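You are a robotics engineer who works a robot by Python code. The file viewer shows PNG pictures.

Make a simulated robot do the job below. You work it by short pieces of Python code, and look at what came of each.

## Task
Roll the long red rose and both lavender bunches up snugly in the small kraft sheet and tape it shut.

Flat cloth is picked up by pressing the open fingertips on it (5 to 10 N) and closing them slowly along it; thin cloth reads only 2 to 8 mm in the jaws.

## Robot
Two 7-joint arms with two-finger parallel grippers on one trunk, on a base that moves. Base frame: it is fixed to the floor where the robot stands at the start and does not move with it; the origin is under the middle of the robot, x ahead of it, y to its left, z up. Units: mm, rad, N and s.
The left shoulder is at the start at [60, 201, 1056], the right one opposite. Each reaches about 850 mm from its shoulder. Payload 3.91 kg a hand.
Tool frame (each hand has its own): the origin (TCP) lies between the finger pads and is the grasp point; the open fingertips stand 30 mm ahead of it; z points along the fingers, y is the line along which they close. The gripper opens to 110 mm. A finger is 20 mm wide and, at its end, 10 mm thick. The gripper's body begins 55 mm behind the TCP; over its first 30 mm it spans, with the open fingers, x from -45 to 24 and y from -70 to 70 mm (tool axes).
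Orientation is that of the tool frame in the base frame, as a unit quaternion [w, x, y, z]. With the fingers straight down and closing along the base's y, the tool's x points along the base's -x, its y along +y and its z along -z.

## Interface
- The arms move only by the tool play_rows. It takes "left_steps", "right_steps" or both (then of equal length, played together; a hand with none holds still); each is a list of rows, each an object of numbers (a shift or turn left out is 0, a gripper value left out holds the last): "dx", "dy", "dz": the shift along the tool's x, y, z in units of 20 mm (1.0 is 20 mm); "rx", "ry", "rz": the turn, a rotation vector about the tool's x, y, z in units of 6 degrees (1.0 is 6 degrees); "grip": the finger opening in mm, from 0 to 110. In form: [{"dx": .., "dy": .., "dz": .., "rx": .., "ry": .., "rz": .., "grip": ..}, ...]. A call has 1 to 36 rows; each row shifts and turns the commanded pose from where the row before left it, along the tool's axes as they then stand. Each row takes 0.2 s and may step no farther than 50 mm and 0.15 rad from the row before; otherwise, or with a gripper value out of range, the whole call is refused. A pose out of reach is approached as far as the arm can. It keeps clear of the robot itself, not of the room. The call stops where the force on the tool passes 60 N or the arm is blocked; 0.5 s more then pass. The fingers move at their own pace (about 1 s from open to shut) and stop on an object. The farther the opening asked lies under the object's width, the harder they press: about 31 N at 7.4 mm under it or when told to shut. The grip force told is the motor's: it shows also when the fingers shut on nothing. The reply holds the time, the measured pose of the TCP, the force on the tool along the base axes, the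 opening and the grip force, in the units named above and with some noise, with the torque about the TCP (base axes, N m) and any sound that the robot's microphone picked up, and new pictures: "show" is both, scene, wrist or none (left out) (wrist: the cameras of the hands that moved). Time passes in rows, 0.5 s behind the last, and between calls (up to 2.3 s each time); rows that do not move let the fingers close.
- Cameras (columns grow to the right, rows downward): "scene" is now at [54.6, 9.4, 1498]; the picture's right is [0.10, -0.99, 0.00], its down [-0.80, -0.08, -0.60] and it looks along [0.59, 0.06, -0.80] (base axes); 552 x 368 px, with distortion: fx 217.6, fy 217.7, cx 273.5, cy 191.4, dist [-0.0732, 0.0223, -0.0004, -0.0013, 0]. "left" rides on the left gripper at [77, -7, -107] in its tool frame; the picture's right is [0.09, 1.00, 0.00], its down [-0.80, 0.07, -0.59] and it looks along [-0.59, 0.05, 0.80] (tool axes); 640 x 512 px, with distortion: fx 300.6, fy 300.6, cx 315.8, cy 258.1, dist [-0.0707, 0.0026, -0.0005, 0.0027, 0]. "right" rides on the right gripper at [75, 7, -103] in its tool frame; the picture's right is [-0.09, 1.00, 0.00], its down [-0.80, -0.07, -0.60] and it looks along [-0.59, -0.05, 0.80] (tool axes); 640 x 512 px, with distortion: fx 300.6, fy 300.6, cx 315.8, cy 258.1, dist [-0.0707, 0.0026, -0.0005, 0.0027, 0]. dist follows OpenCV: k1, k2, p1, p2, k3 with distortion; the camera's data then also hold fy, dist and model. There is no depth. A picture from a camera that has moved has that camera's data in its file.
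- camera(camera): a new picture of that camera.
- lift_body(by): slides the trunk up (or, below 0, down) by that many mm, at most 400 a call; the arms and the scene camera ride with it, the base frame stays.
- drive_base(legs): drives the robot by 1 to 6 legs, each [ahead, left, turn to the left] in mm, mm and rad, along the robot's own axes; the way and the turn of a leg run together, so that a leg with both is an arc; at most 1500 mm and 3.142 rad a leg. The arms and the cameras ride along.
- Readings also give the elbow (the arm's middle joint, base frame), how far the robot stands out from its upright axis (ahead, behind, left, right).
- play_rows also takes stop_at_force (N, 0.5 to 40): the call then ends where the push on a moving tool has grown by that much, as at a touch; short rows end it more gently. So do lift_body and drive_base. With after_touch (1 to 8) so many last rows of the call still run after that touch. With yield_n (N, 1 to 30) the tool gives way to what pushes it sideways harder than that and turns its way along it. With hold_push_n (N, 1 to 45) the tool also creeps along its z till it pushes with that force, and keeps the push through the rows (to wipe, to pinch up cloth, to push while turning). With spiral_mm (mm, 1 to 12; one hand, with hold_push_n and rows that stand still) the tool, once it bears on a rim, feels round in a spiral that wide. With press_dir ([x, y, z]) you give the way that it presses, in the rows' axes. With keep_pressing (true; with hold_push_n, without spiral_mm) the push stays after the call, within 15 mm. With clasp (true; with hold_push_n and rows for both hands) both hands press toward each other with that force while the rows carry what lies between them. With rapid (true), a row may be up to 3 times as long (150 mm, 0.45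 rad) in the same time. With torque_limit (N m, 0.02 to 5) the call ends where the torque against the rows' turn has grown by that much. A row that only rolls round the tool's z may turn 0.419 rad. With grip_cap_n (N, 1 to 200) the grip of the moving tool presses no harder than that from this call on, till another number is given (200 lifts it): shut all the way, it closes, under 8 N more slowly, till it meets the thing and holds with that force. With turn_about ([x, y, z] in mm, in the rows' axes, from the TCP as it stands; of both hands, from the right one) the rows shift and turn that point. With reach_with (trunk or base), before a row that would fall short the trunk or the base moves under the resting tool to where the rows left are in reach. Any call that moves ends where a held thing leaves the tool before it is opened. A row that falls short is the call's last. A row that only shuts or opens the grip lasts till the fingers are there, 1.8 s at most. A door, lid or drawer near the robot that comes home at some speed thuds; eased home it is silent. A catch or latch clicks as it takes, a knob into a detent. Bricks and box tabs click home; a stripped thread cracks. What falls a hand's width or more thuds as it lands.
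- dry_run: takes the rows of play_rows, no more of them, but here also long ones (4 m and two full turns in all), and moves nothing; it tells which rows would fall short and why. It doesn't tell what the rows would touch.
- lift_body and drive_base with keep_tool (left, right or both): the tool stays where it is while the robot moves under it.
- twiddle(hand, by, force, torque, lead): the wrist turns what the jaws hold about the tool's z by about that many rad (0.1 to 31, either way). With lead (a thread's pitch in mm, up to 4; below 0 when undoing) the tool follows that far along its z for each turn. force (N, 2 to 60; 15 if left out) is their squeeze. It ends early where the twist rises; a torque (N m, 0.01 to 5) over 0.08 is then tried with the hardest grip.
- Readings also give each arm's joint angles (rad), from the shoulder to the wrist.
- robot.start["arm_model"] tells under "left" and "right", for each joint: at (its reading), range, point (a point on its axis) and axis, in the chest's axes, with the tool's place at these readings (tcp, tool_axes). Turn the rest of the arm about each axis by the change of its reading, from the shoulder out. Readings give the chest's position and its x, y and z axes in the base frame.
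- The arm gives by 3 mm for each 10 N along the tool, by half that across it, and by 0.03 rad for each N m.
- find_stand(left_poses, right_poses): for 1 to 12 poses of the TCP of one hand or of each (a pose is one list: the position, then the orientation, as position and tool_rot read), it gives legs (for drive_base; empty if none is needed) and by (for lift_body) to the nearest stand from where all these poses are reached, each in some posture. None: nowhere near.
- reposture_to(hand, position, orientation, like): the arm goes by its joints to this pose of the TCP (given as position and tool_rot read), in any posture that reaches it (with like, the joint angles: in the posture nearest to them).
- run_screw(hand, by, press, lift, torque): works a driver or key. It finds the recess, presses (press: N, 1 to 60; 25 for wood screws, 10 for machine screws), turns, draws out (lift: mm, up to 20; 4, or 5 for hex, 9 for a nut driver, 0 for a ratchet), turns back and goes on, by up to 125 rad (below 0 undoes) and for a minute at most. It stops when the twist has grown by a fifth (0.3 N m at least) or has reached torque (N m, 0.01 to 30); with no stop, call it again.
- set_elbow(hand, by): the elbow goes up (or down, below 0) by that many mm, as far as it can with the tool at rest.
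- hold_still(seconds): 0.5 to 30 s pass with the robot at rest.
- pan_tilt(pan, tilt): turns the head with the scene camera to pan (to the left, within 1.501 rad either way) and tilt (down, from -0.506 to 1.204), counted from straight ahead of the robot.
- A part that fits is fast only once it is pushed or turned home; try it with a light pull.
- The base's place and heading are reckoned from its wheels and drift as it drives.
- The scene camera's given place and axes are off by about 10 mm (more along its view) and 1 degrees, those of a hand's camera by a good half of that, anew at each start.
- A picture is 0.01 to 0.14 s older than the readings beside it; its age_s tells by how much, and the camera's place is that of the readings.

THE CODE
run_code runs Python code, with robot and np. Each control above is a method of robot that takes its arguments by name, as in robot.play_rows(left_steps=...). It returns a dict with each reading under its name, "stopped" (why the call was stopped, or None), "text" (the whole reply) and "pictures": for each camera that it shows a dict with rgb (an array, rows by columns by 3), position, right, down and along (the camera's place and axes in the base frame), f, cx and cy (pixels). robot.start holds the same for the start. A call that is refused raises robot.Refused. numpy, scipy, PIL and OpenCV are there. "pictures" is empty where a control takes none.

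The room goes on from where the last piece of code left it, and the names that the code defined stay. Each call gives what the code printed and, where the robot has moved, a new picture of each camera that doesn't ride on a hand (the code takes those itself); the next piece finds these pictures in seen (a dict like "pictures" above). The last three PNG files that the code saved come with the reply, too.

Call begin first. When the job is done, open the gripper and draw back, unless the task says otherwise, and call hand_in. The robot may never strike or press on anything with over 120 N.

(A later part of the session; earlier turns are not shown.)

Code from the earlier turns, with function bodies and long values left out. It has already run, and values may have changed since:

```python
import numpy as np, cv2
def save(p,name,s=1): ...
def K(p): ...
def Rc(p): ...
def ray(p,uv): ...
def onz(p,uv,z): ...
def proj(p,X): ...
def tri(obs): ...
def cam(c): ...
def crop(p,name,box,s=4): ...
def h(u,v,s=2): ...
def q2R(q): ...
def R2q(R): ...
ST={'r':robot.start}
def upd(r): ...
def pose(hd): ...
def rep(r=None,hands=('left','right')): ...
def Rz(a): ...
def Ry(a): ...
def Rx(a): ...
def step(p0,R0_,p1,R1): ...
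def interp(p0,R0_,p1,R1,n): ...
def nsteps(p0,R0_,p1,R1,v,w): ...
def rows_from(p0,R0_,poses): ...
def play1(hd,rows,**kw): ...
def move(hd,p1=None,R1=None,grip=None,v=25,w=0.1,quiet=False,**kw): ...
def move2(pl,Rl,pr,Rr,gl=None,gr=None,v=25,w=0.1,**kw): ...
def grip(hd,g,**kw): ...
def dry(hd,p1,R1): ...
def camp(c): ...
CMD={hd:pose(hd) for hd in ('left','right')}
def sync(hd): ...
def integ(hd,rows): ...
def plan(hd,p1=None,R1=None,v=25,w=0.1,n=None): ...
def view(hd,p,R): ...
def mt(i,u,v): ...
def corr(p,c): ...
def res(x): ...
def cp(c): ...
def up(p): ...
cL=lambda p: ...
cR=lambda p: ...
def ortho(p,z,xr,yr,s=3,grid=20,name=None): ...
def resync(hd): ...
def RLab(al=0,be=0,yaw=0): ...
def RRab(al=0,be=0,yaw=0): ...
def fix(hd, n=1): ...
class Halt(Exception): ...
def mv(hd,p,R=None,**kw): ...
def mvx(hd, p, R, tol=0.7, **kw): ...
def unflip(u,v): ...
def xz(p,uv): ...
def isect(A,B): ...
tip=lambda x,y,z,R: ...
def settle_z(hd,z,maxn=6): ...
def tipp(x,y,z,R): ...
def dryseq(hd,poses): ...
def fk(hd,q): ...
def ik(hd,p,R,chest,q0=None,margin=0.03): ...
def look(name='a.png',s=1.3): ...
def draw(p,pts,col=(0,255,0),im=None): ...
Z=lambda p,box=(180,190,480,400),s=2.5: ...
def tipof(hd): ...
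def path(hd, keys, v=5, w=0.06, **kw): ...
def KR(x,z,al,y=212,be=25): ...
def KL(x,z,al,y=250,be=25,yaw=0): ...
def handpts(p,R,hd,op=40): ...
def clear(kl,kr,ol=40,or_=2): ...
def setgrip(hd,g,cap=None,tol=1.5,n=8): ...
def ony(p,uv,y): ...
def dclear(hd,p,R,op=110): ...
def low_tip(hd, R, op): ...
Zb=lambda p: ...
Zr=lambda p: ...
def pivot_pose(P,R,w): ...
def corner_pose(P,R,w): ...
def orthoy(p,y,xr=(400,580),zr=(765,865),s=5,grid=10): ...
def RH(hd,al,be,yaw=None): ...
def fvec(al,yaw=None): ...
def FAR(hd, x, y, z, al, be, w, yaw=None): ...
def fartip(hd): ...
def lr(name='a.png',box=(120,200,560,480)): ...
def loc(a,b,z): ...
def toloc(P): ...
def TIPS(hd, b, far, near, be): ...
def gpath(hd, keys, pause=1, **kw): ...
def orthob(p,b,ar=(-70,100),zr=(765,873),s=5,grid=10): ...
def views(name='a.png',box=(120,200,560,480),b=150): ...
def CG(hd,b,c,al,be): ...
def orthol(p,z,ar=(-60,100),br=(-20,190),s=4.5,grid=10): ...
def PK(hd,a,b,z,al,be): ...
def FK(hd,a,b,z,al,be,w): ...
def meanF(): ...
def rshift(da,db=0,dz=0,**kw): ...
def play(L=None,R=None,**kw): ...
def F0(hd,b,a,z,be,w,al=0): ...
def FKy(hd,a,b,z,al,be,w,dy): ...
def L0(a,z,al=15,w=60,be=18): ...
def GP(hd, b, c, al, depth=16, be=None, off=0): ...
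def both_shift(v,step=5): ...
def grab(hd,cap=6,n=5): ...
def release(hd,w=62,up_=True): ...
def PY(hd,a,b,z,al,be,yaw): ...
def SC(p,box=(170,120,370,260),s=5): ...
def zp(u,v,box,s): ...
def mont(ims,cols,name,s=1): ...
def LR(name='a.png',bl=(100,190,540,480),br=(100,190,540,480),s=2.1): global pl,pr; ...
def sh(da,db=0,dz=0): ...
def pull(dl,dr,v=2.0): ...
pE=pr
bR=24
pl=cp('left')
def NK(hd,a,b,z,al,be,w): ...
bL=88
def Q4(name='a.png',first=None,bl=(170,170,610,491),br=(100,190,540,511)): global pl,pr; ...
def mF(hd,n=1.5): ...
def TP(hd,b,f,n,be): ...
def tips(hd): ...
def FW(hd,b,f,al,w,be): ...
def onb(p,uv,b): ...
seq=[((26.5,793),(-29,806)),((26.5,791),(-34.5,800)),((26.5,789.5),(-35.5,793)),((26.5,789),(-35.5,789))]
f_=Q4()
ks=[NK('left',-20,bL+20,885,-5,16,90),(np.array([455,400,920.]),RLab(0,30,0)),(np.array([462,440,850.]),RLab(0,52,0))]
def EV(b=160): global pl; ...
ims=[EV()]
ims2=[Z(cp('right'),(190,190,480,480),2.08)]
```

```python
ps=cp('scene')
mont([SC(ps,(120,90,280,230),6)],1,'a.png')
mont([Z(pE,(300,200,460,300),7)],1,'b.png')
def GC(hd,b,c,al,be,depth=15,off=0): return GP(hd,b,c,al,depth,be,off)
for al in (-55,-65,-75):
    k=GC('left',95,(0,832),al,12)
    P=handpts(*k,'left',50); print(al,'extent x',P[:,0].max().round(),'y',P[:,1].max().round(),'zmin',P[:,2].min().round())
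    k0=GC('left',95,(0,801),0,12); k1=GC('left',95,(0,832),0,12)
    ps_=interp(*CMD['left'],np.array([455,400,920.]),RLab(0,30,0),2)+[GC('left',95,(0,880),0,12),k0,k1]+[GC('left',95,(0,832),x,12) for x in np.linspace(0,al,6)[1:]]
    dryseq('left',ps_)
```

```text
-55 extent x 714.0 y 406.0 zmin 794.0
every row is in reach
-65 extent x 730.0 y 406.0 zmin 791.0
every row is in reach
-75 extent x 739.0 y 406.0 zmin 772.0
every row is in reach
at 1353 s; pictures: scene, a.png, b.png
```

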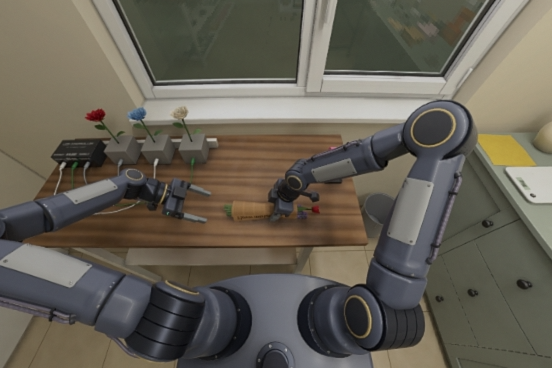

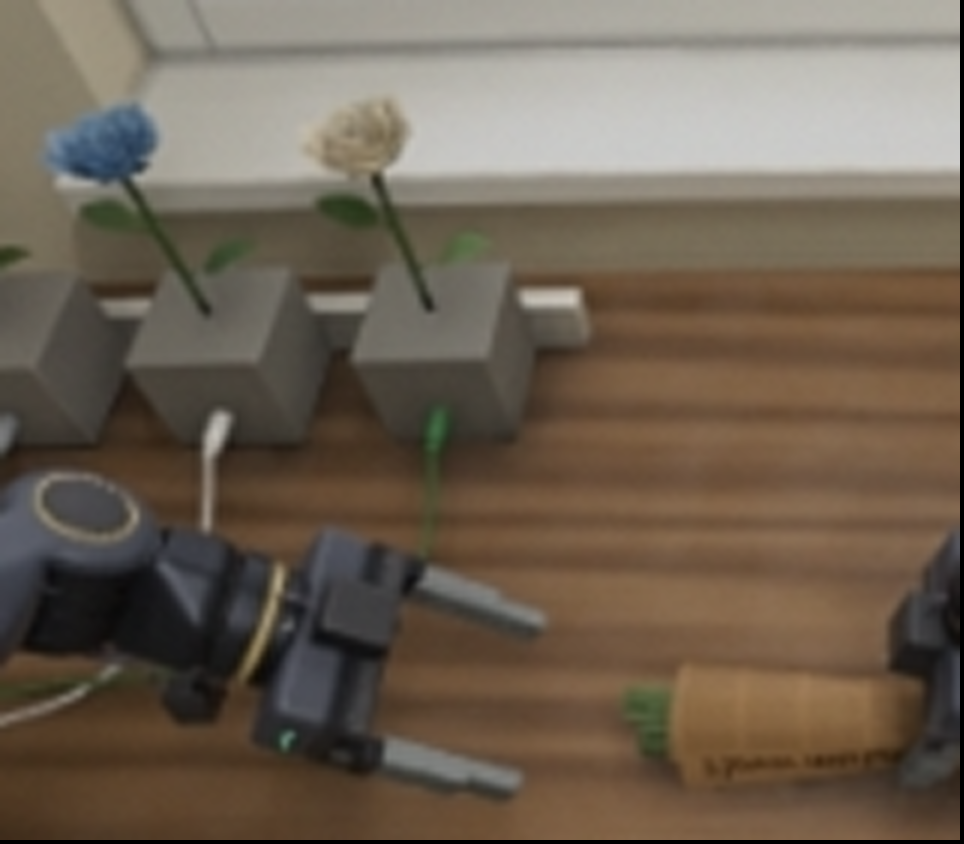

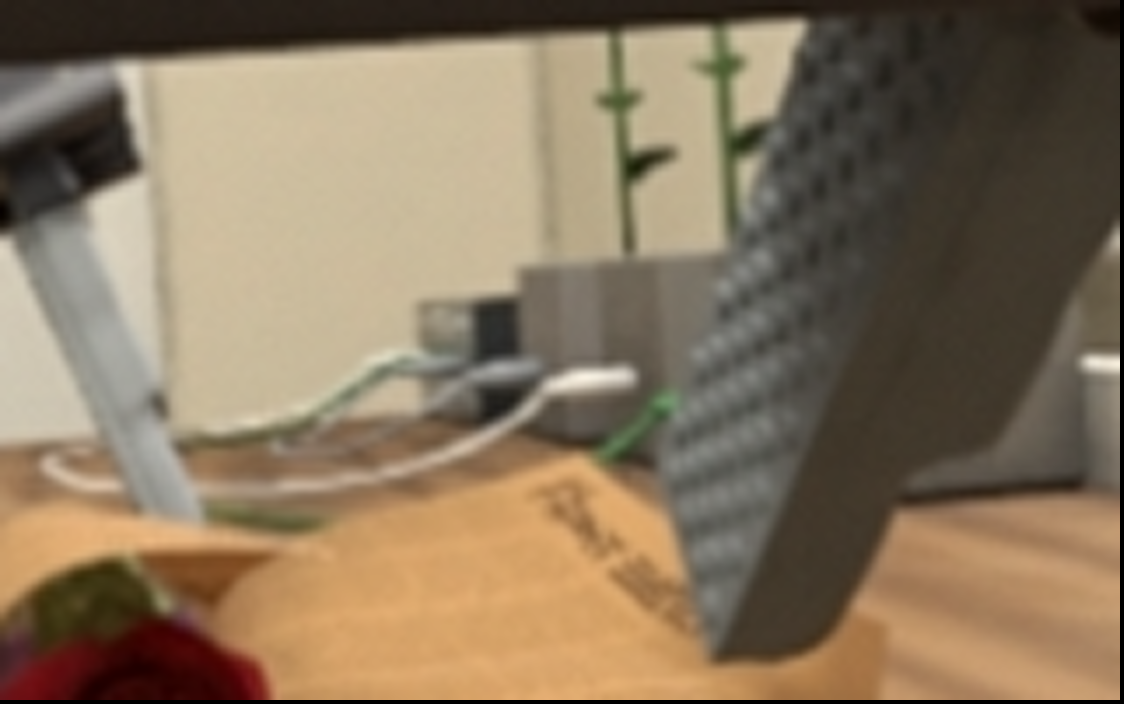

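```python
def sp(u,v): return (120+(u+.5)/6-.5,90+(v+.5)/6-.5)
for nm,uv,z in [('pot base R',(515,435),780),('pot base L',(395,437),780),('pot top R',(488,360),870),('pot top back R',(510,265),870),('flower',(360,135),1020),('white box',(588,340),780)]:
    print(nm,onz(ps,sp(*uv),z).round())
for bl_,bel,all_ in ((95,12,-65),(95,16,-65),(100,12,-65)):
    kl=GC('left',bl_,(0,835),all_,bel)
    for br_,ber in ((45,10),(45,16),(40,10)):
        print((bl_,bel,all_),(br_,ber),[clear(kl,PK('right',a,br_,z,al,ber),50,op)[0] for a,z,al,op in ((-10,875,35,2),(-10,852,10,2),(-10,852,-10,2),(0,820,0,52),(8,822,35,48))])
```

```text
pot base R [683. 471. 780.]
pot base L [683. 553. 780.]
pot top R [667. 462. 870.]
pot top back R [750. 462. 870.]
flower [ 685.  492. 1020.]
white box [771. 434. 780.]
(95, 12, -65) (45, 10) [32.2, 13.5, 1.5, 1.9, 27.1]
(95, 12, -65) (45, 16) [32.5, 16.6, 6.3, 5.0, 30.6]
(95, 12, -65) (40, 10) [37.0, 14.1, 1.9, 2.6, 28.1]
(95, 16, -65) (45, 10) [32.3, 16.4, 3.8, 2.3, 29.2]
(95, 16, -65) (45, 16) [32.6, 22.9, 12.2, 11.4, 33.3]
(95, 16, -65) (40, 10) [37.0, 19.2, 6.8, 6.1, 30.3]
(100, 12, -65) (45, 10) [37.0, 14.1, 1.9, 2.6, 28.1]
(100, 12, -65) (45, 16) [37.4, 19.8, 11.1, 9.4, 31.6]
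(100, 12, -65) (40, 10) [41.8, 16.4, 6.3, 5.5, 28.7]
at 1353 s; pictures: none, as the robot has not moved
```

```python
bL=98
play1('left',[{'grip':78.0},{}],grip_cap_n=200)
ks=[(np.array([458,400,915.]),RLab(0,30,0)),PK('left',0,bL,860,0,16),PK('left',0,bL,835,0,16)]
print([clear(q,CMD['right'],78,52) for q in ks+[PK('left',0,bL,785,0,16)]])
path('left',ks,v=18,w=0.1)
pl=cp('left'); im=Z(pl,(100,190,540,511),2.1)
path('left',[PK('left',0,bL,787,0,16)],v=6,stop_at_force=4)
print(tips('left'))
pl=cp('left'); mont([im,Z(pl,(100,190,540,511),2.1)],2,'a.png')
```

```text
[(158.9, 104.0, 5.6), (55.1, 77.2, 5.6), (53.9, 52.2, 5.6), (41.4, 2.2, 5.6)]
left p [465.3 284.3 865.4] z [-0.   -0.28 -0.96] y [ 1.  0. -0.] F [0.6, -1.1, 0.9] open 77.9 gf 0.1
left p [464.3 285.6 816.5] z [-0.   -0.28 -0.96] y [ 1.  0. -0.] F [0.9, -0.2, 0.1] open 77.9 gf 0.0
[array([ 36.7,  97.7, 787.5]), array([-41.1,  96.9, 787.8])]
at 1359 s; pictures: scene, a.png
```

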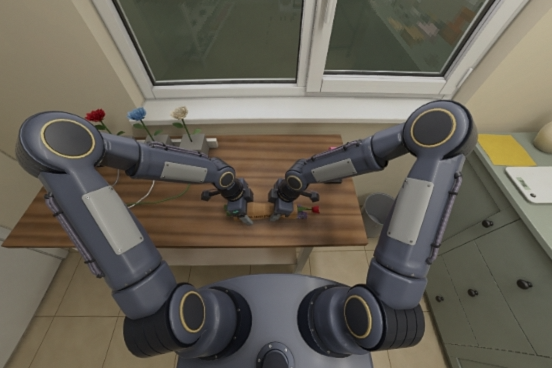

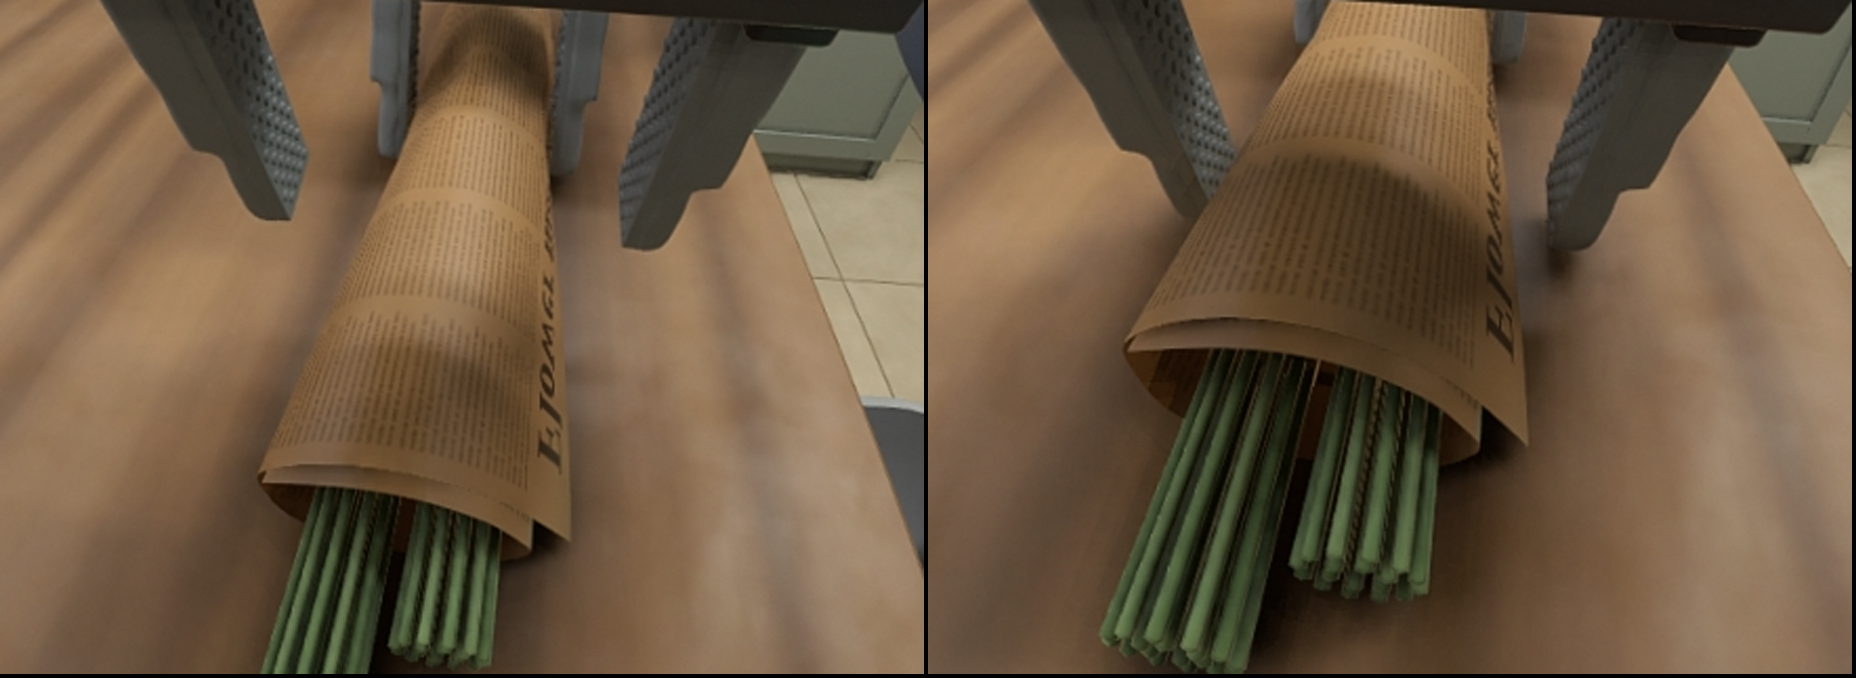

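```python
path('left',[PK('left',1.8,bL,784.3,0,16)],v=2,stop_at_force=3)
print(tips('left'),mF('left'))
ims=[]
for w in (68,60,54):
    play1('left',[{'grip':float(w)},{},{},{}],grip_cap_n=8)
ims+=[Z(cp('left'),(100,190,540,511),2.1),Z(cp('right'),(100,190,540,511),2.1)]
r=play([{'grip':48.0}]+[{}]*5,[{'grip':48.0}]+[{}]*5,grip_cap_n=6); rep()
ims+=[Z(cp('left'),(100,190,540,511),2.1),Z(cp('right'),(100,190,540,511),2.1)]
mont(ims,2,'a.png'); print(meanF()); rep()
```

```text
left p [466.1 285.4 814.6] z [-0.   -0.28 -0.96] y [ 1.  0. -0.] F [0.6, 0.4, 0.6] open 77.9 gf 0.0
[array([ 38.6,  97.5, 785.6]), array([-39.3,  96.8, 785.9])] [-0.4 -0.3 -1.2]
left p [466.  285.6 814.1] z [-0.   -0.28 -0.96] y [ 1.  0. -0.] F [0.7, 0.1, -0.3] open 47.2 gf 0.6
right p [464.4 191.9 815.9] z [ 0.02  0.34 -0.94] y [-1.    0.02 -0.02] F [-1.1, -0.1, 1.1] open 47.5 gf 4.6
([array([-0.1, -0.1,  0.2]), array([-0.2, -0.2,  0.4])], 0.7, 47.4)
left p [465.8 285.6 814.1] z [-0.   -0.28 -0.96] y [ 1.  0. -0.] F [-0.1, -0.1, 0.2] open 47.3 gf 0.7
right p [463.6 193.2 814.7] z [ 0.02  0.33 -0.94] y [-1.    0.01 -0.02] F [-0.2, -0.2, 0.4] open 47.4 gf 3.9
at 1371 s; pictures: scene, a.png
```

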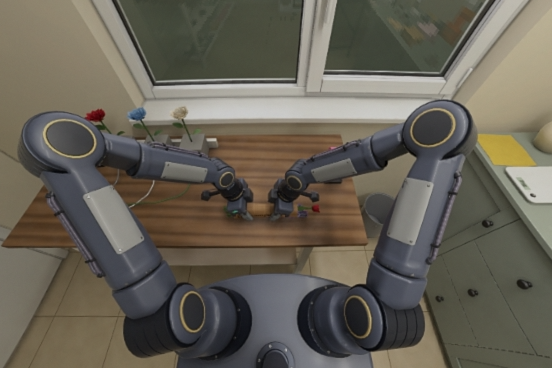

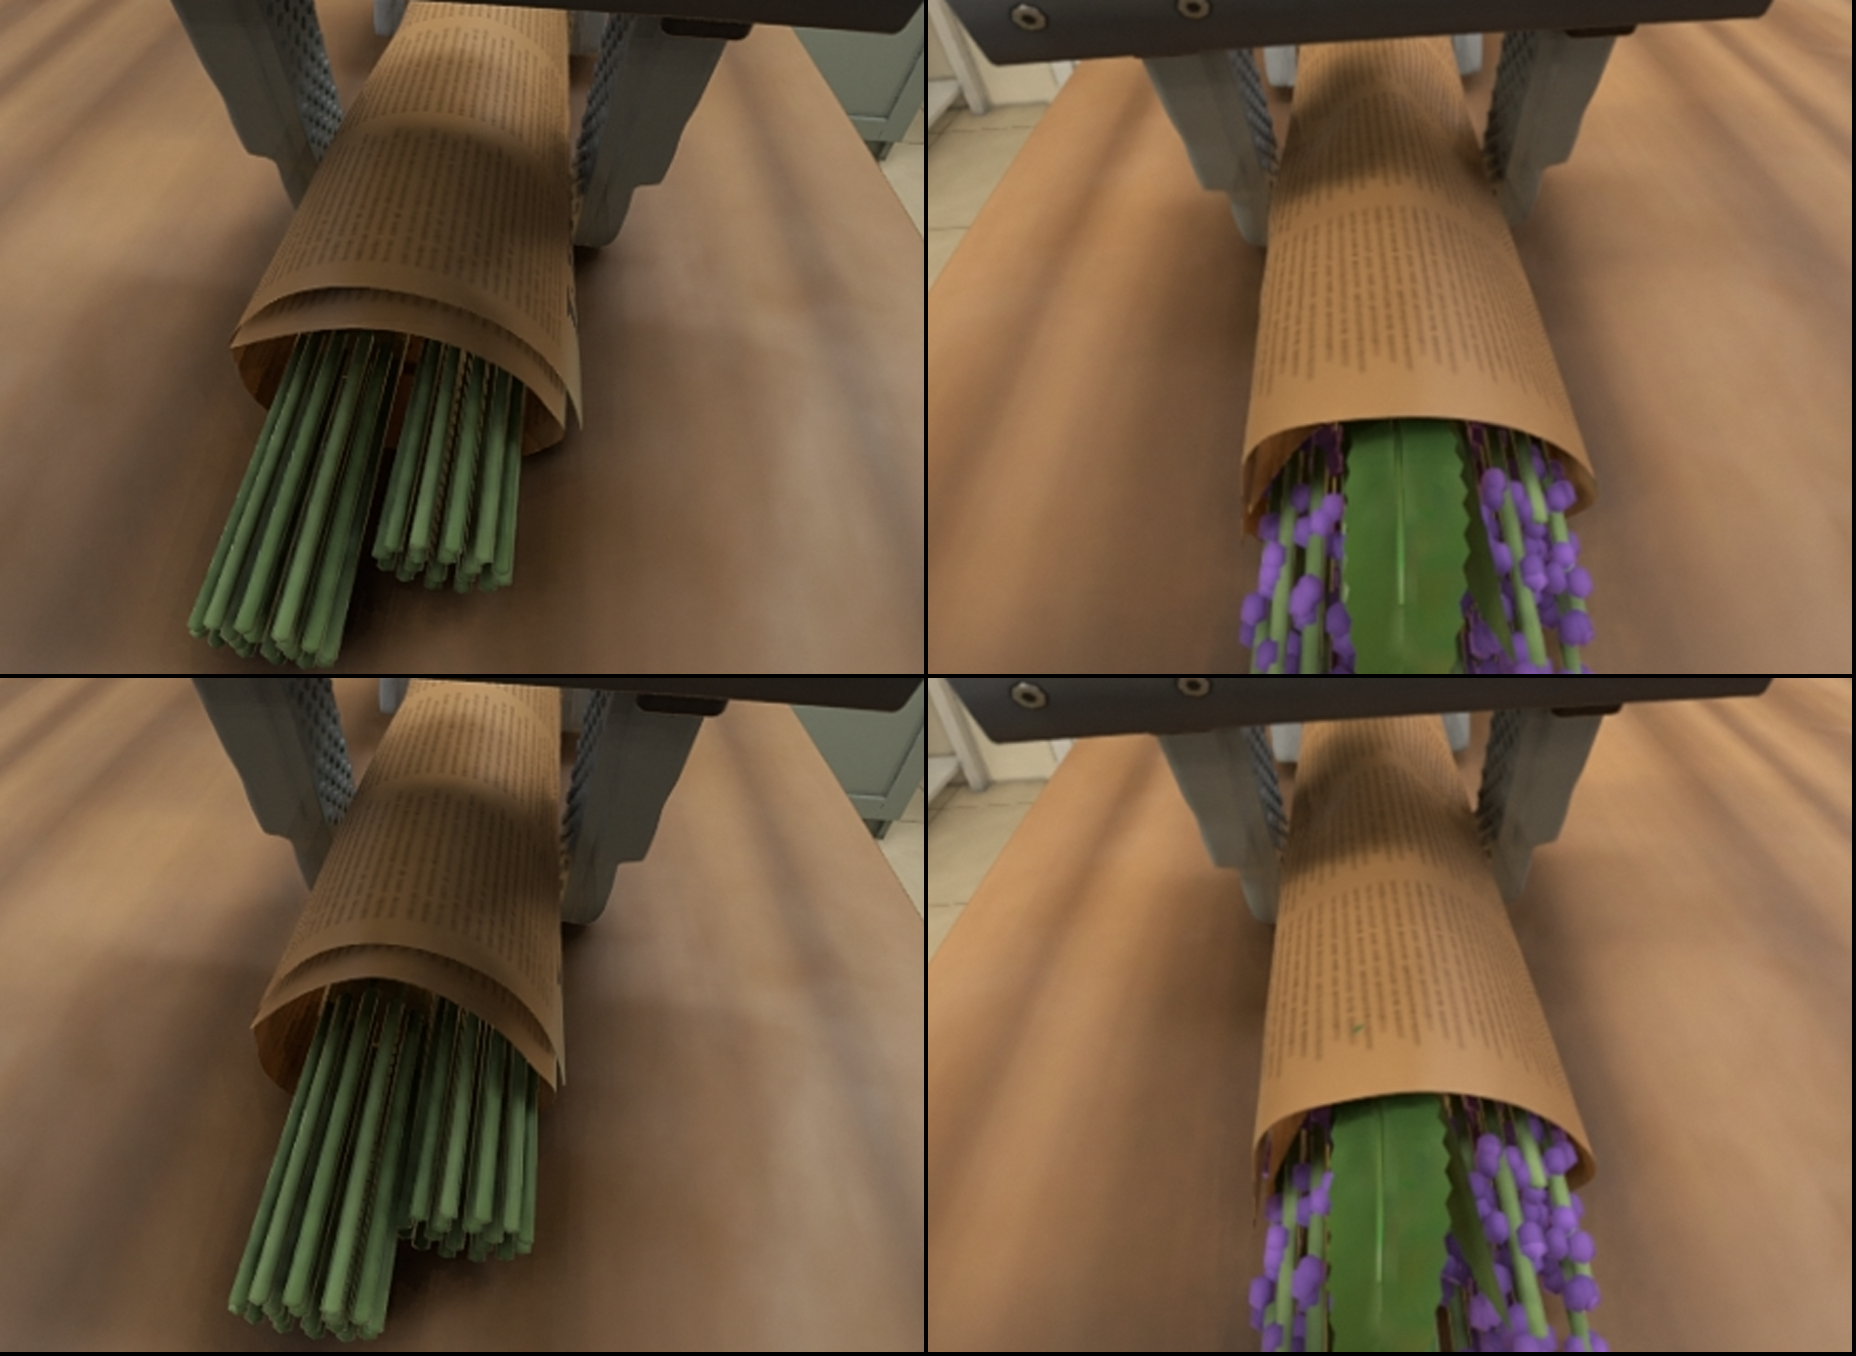

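```python
r=play1('left',[{'grip':40.0}]+[{}]*6,grip_cap_n=8); rep(r,('left',))
r=play1('left',[{}]*4); rep(r,('left',))
pl=cp('left'); im0=Z(pl,(100,190,540,511),2.1)
play1('right',[{'grip':54.0},{},{},{'grip':72.0},{},{}],grip_cap_n=200)
pr=cp('right')
mont([im0,Z(pr,(100,190,540,511),2.1)],2,'a.png')
ks=[PK('right',-2,bR-5,845,0,20),(np.array([460,100,915.]),RRab(0,28,0)),(np.array([462,10,900.]),RRab(0,42,0)),(np.array([462,-10,852.]),RRab(0,52,0))]
print([dclear('right',*q,80) for q in ks],[clear(CMD['left'],q,45,80)[0] for q in ks])
path('right',ks[:1],v=8)
path('right',ks[1:],v=20,w=0.1)
pr=cp('right'); pE=pr
mont([Z(pr,(240,220,420,360),5),orthob(pr,-57,ar=(-55,55),zr=(765,860),s=7)],2,'b.png'); rep()
```

```text
left p [465.7 285.1 814.6] z [ 0.   -0.27 -0.96] y [ 1. -0.  0.] F [-1.2, 0.0, 1.5] open 43.6 gf 5.7
left p [465.7 285.2 814.6] z [ 0.   -0.27 -0.96] y [ 1. -0.  0.] F [-0.6, -0.4, 0.4] open 43.7 gf 6.6
[108.3, 79.3, 38.8, 32.4] [57.0, 135.7, 220.3, 240.8]
right p [463.9 186.8 870.4] z [ 0.02  0.34 -0.94] y [-1.    0.01 -0.01] F [0.4, -0.1, -0.4] open 72.1 gf 0.0
right p [461.3 -11.6 849.4] z [ 0.01  0.78 -0.62] y [-1.    0.   -0.02] F [0.0, -0.8, 0.6] open 72.1 gf 0.1
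left p [466.9 284.9 814.8] z [ 0.01 -0.27 -0.96] y [ 1.   -0.    0.01] F [-0.3, 0.5, 0.1] open 43.8 gf 6.4
right p [461.3 -11.6 849.4] z [ 0.01  0.78 -0.62] y [-1.    0.   -0.02] F [0.0, -0.8, 0.6] open 72.1 gf 0.1
at 1384 s; pictures: scene, a.png, b.png
```

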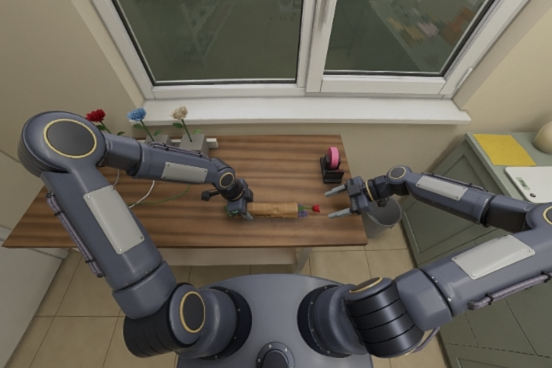

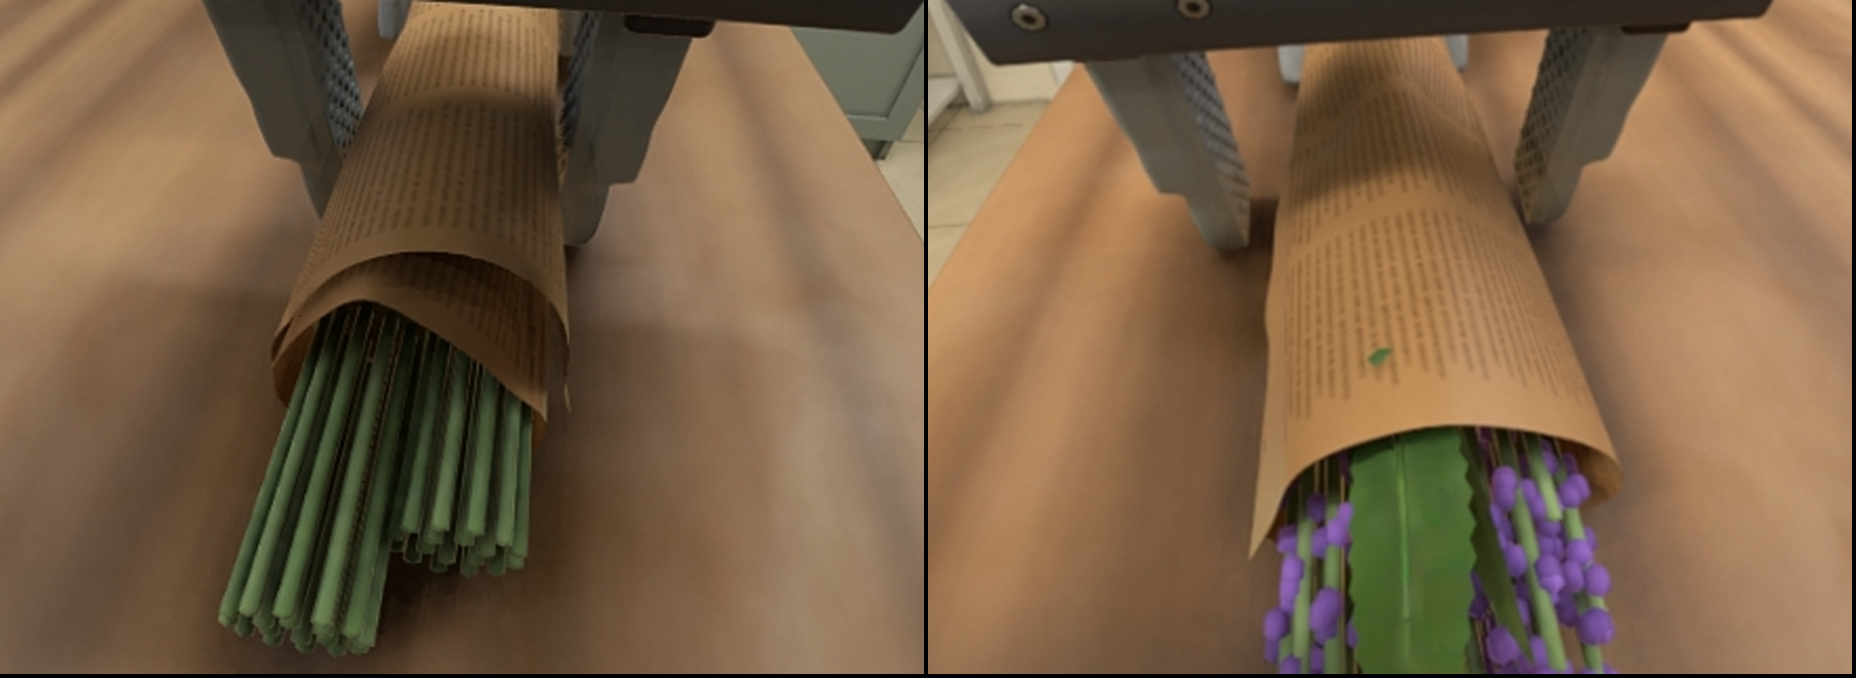

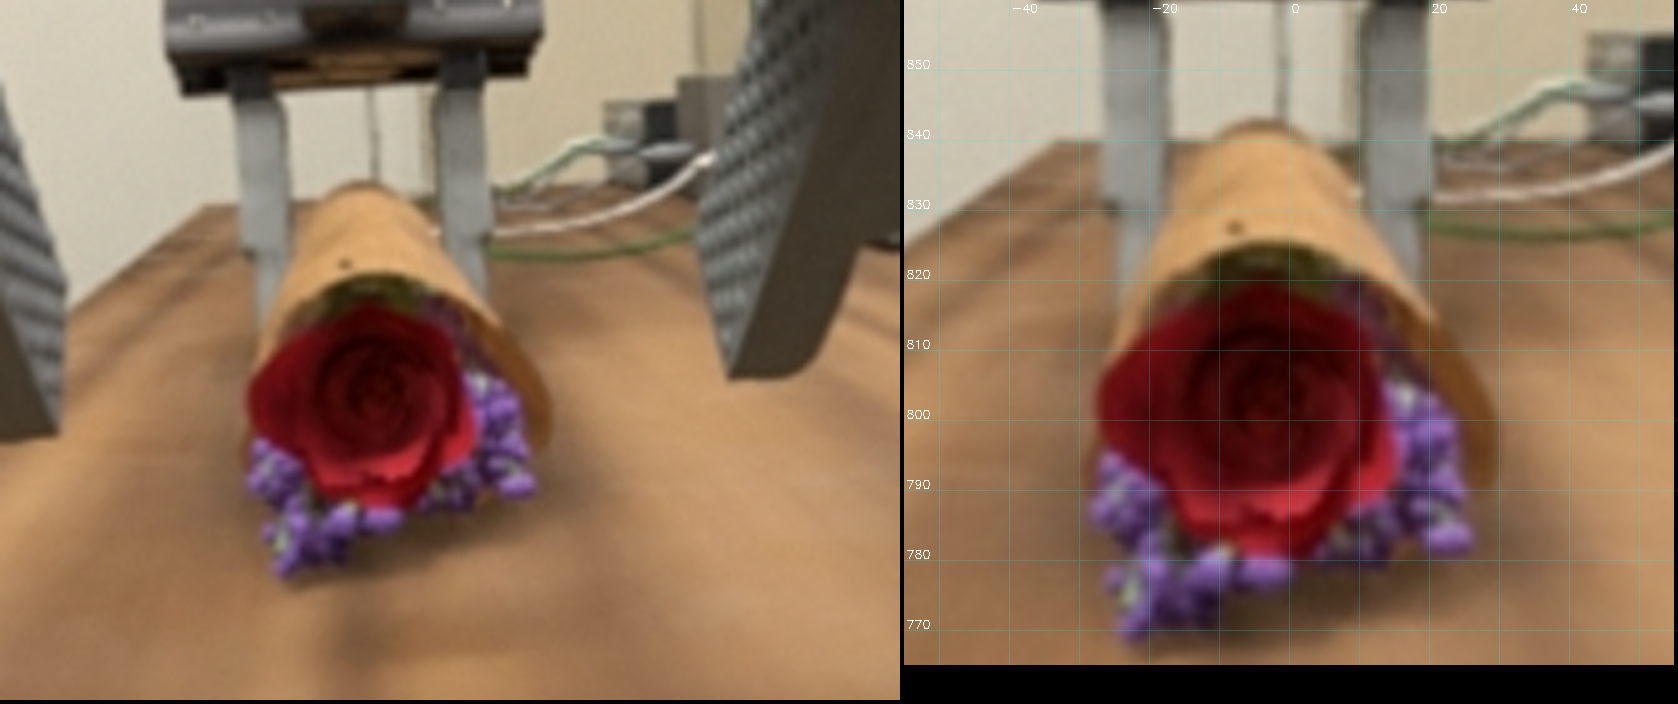

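```python
r=play1('left',[{'grip':36.0}]+[{}]*6,grip_cap_n=11); rep(r,('left',))
pr=cp('right'); ims=[orthob(pr,-57,ar=(-55,55),zr=(765,860),s=7)]
p,R=CMD['left']
path('left',[(p+[0,0,10],R)],v=2)
print(mF('left',2),ST['r']['left_wrist_torque'])
pr=cp('right'); ims+=[orthob(pr,-57,ar=(-55,55),zr=(765,860),s=7)]
mont(ims,2,'a.png'); mont([Z(cp('left'),(100,190,540,511),2.1)],1,'b.png'); rep()
```

```text
left p [466.7 284.9 815. ] z [ 0.   -0.27 -0.96] y [ 1. -0.  0.] F [0.9, 0.1, 0.5] open 43.3 gf 9.0
left p [466.5 283.3 823.9] z [-0.   -0.27 -0.96] y [ 1. -0. -0.] F [-1.4, 0.2, -1.3] open 42.3 gf 9.0
[-0.   0.1  0.2] [0.03, -0.02, -0.03]
left p [466.6 283.4 823.9] z [-0.   -0.27 -0.96] y [ 1. -0. -0.] F [0.0, 0.1, 0.2] open 42.7 gf 9.2
right p [461.3 -11.1 848.8] z [ 0.01  0.78 -0.62] y [-1.    0.   -0.01] F [0.3, 0.3, 0.2] open 72.1 gf 0.0
at 1390 s; pictures: scene, a.png, b.png
```

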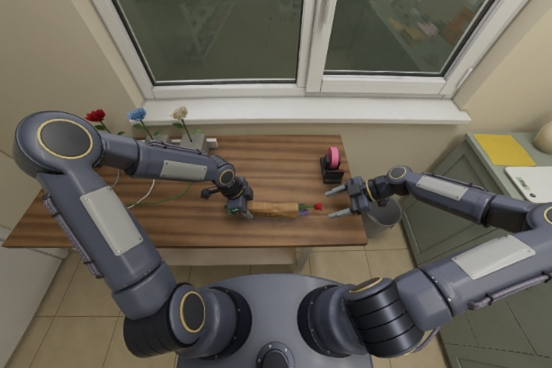

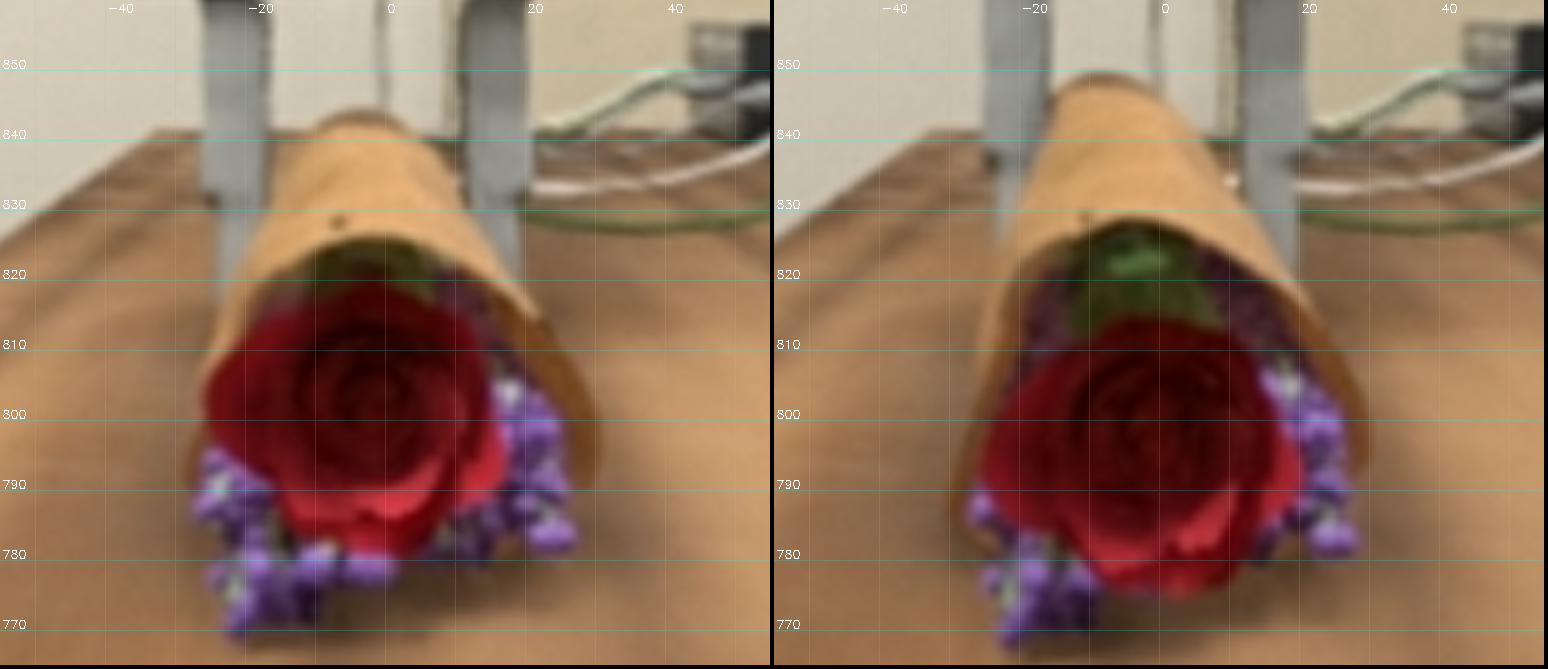

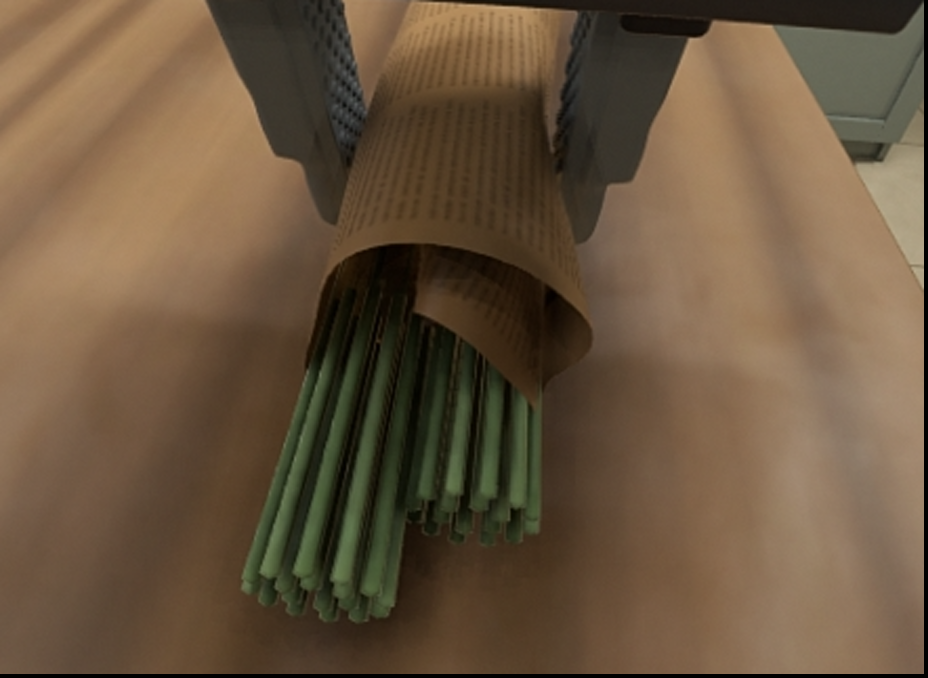

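```python
p,R=CMD['left']
path('left',[(p-[0,0,9.5],R)],v=2)
r=play1('left',[{}]*3,grip_cap_n=7); rep(r,('left',))
pr=cp('right'); pl=cp('left')
mont([Z(pl,(180,250,440,500),3),orthob(pr,-57,ar=(-55,55),zr=(765,860),s=7)],2,'a.png')
ks=[(np.array([462,10,900.]),RRab(0,42,0)),(np.array([455,100,915.]),RRab(5,28,0)),PK('right',-28,15,868,28,20)]
print([dclear('right',*q,80) for q in ks],[clear(CMD['left'],q,45,80)[0] for q in ks])
play1('right',[{'grip':100.0},{}])
path('right',ks,v=20,w=0.1)
pr=cp('right'); mont([Z(pr,(100,190,540,511),3)],1,'b.png')
```

```text
left p [467.1 284.  816.3] z [-0.   -0.27 -0.96] y [ 1.  0. -0.] F [0.6, 0.2, 1.9] open 42.3 gf 9.6
left p [466.7 284.4 815.9] z [ 0.01 -0.27 -0.96] y [1.   0.   0.01] F [-0.3, -0.6, 0.6] open 43.0 gf 7.1
[38.8, 87.9, 164.8] [220.3, 136.1, 54.9]
right p [425.9 182.4 890.6] z [ 0.46  0.33 -0.82] y [-0.87  0.01 -0.49] F [0.2, 1.1, 0.6] open 99.7 gf 0.0
at 1400 s; pictures: scene, a.png, b.png
```

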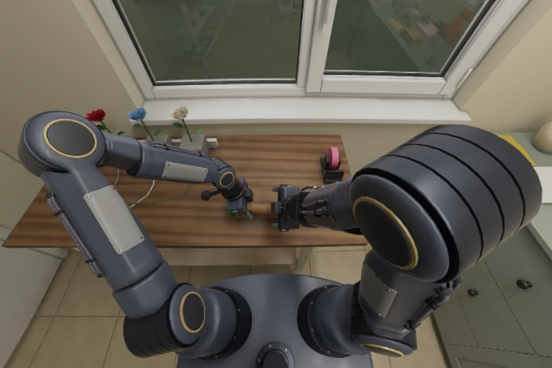

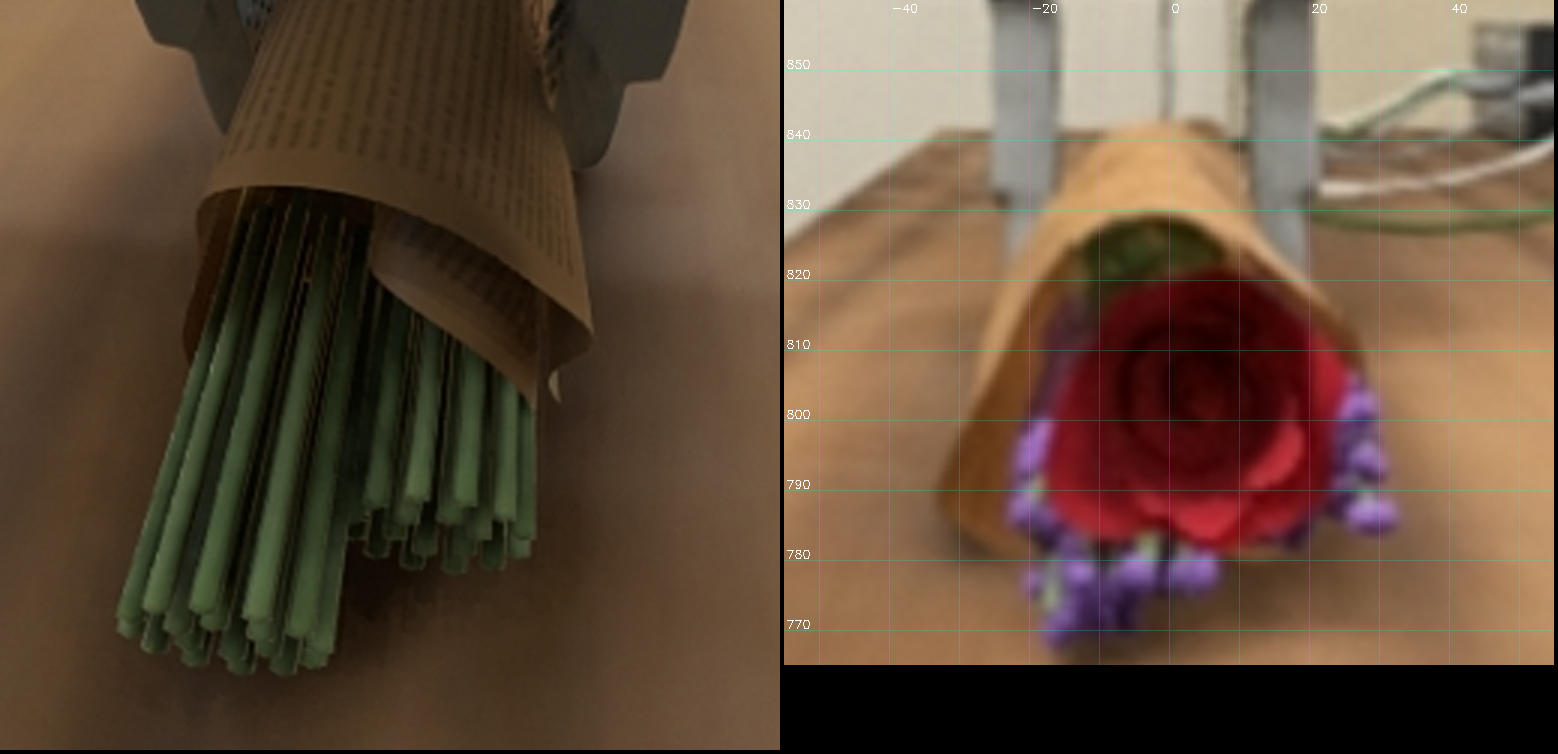

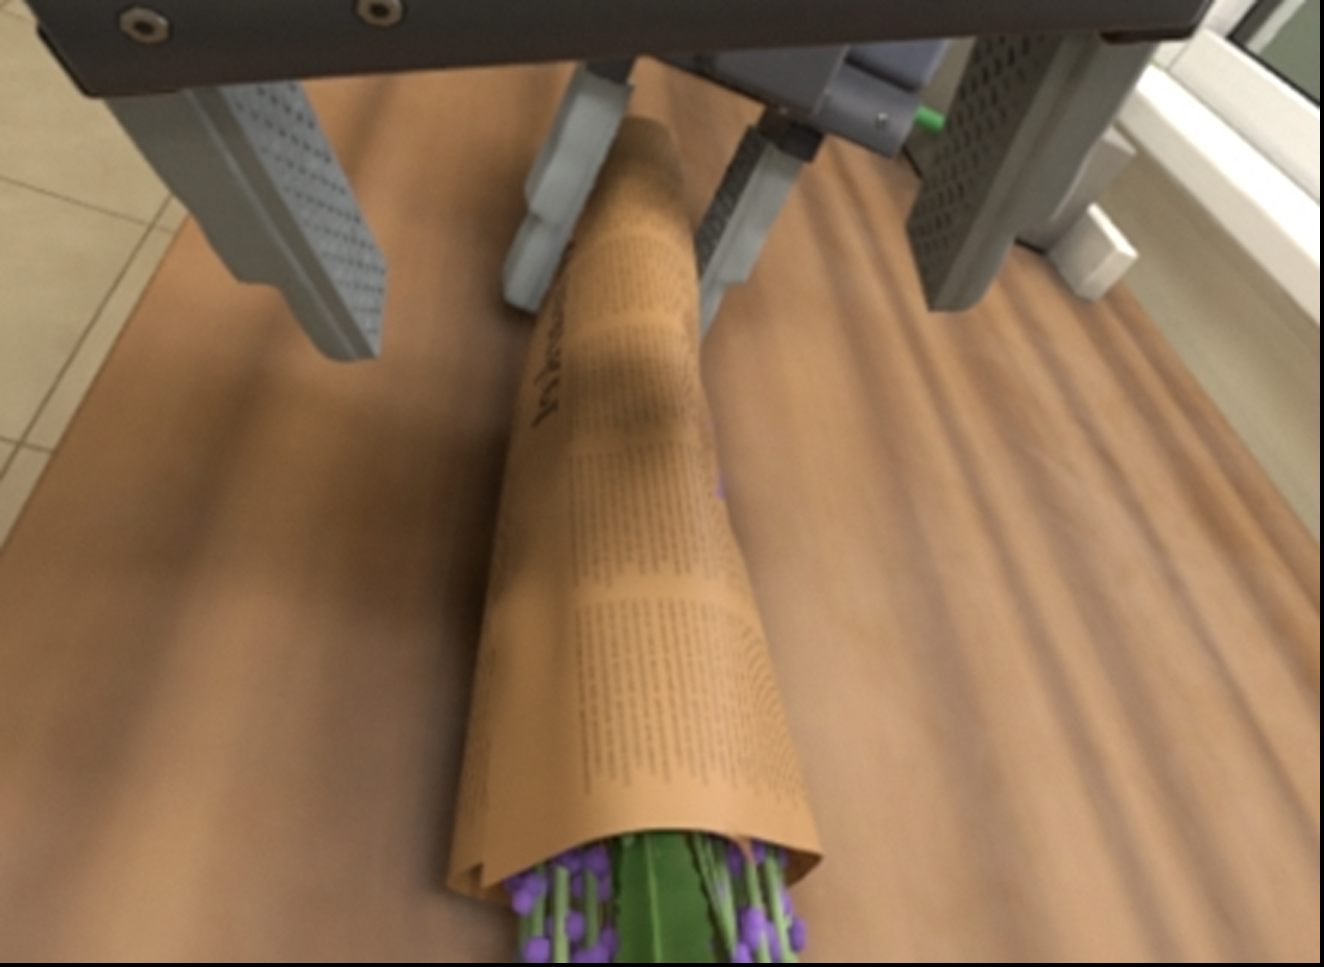

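```python
prA=pr
mont([Z(pr,(220,430,400,511),8)],1,'a.png')
ks=[(np.array([420,90,900.]),RRab(5,35,-15)),(np.array([395,50,862.]),RRab(0,50,-28))]
print([dclear('right',*q,100) for q in ks],[clear(CMD['left'],q,45,100) for q in ks])
dryseq('right',interp(*CMD['right'],*ks[0],3)+interp(*ks[0],*ks[1],3))
path('right',ks,v=18,w=0.1)
pr=cp('right'); prB=pr
mont([Z(pr,(190,200,470,380),5)],1,'b.png')
```

```text
[98.1, 117.4] [(132.1, 2.0, 84.6), (162.8, 2.0, 55.1)]
every row is in reach
right p [395.2  48.4 860.3] z [ 0.37  0.67 -0.64] y [-0.88  0.48 -0.02] F [1.9, -0.3, -0.2] open 99.7 gf 0.0
at 1403 s; pictures: scene, a.png, b.png
```

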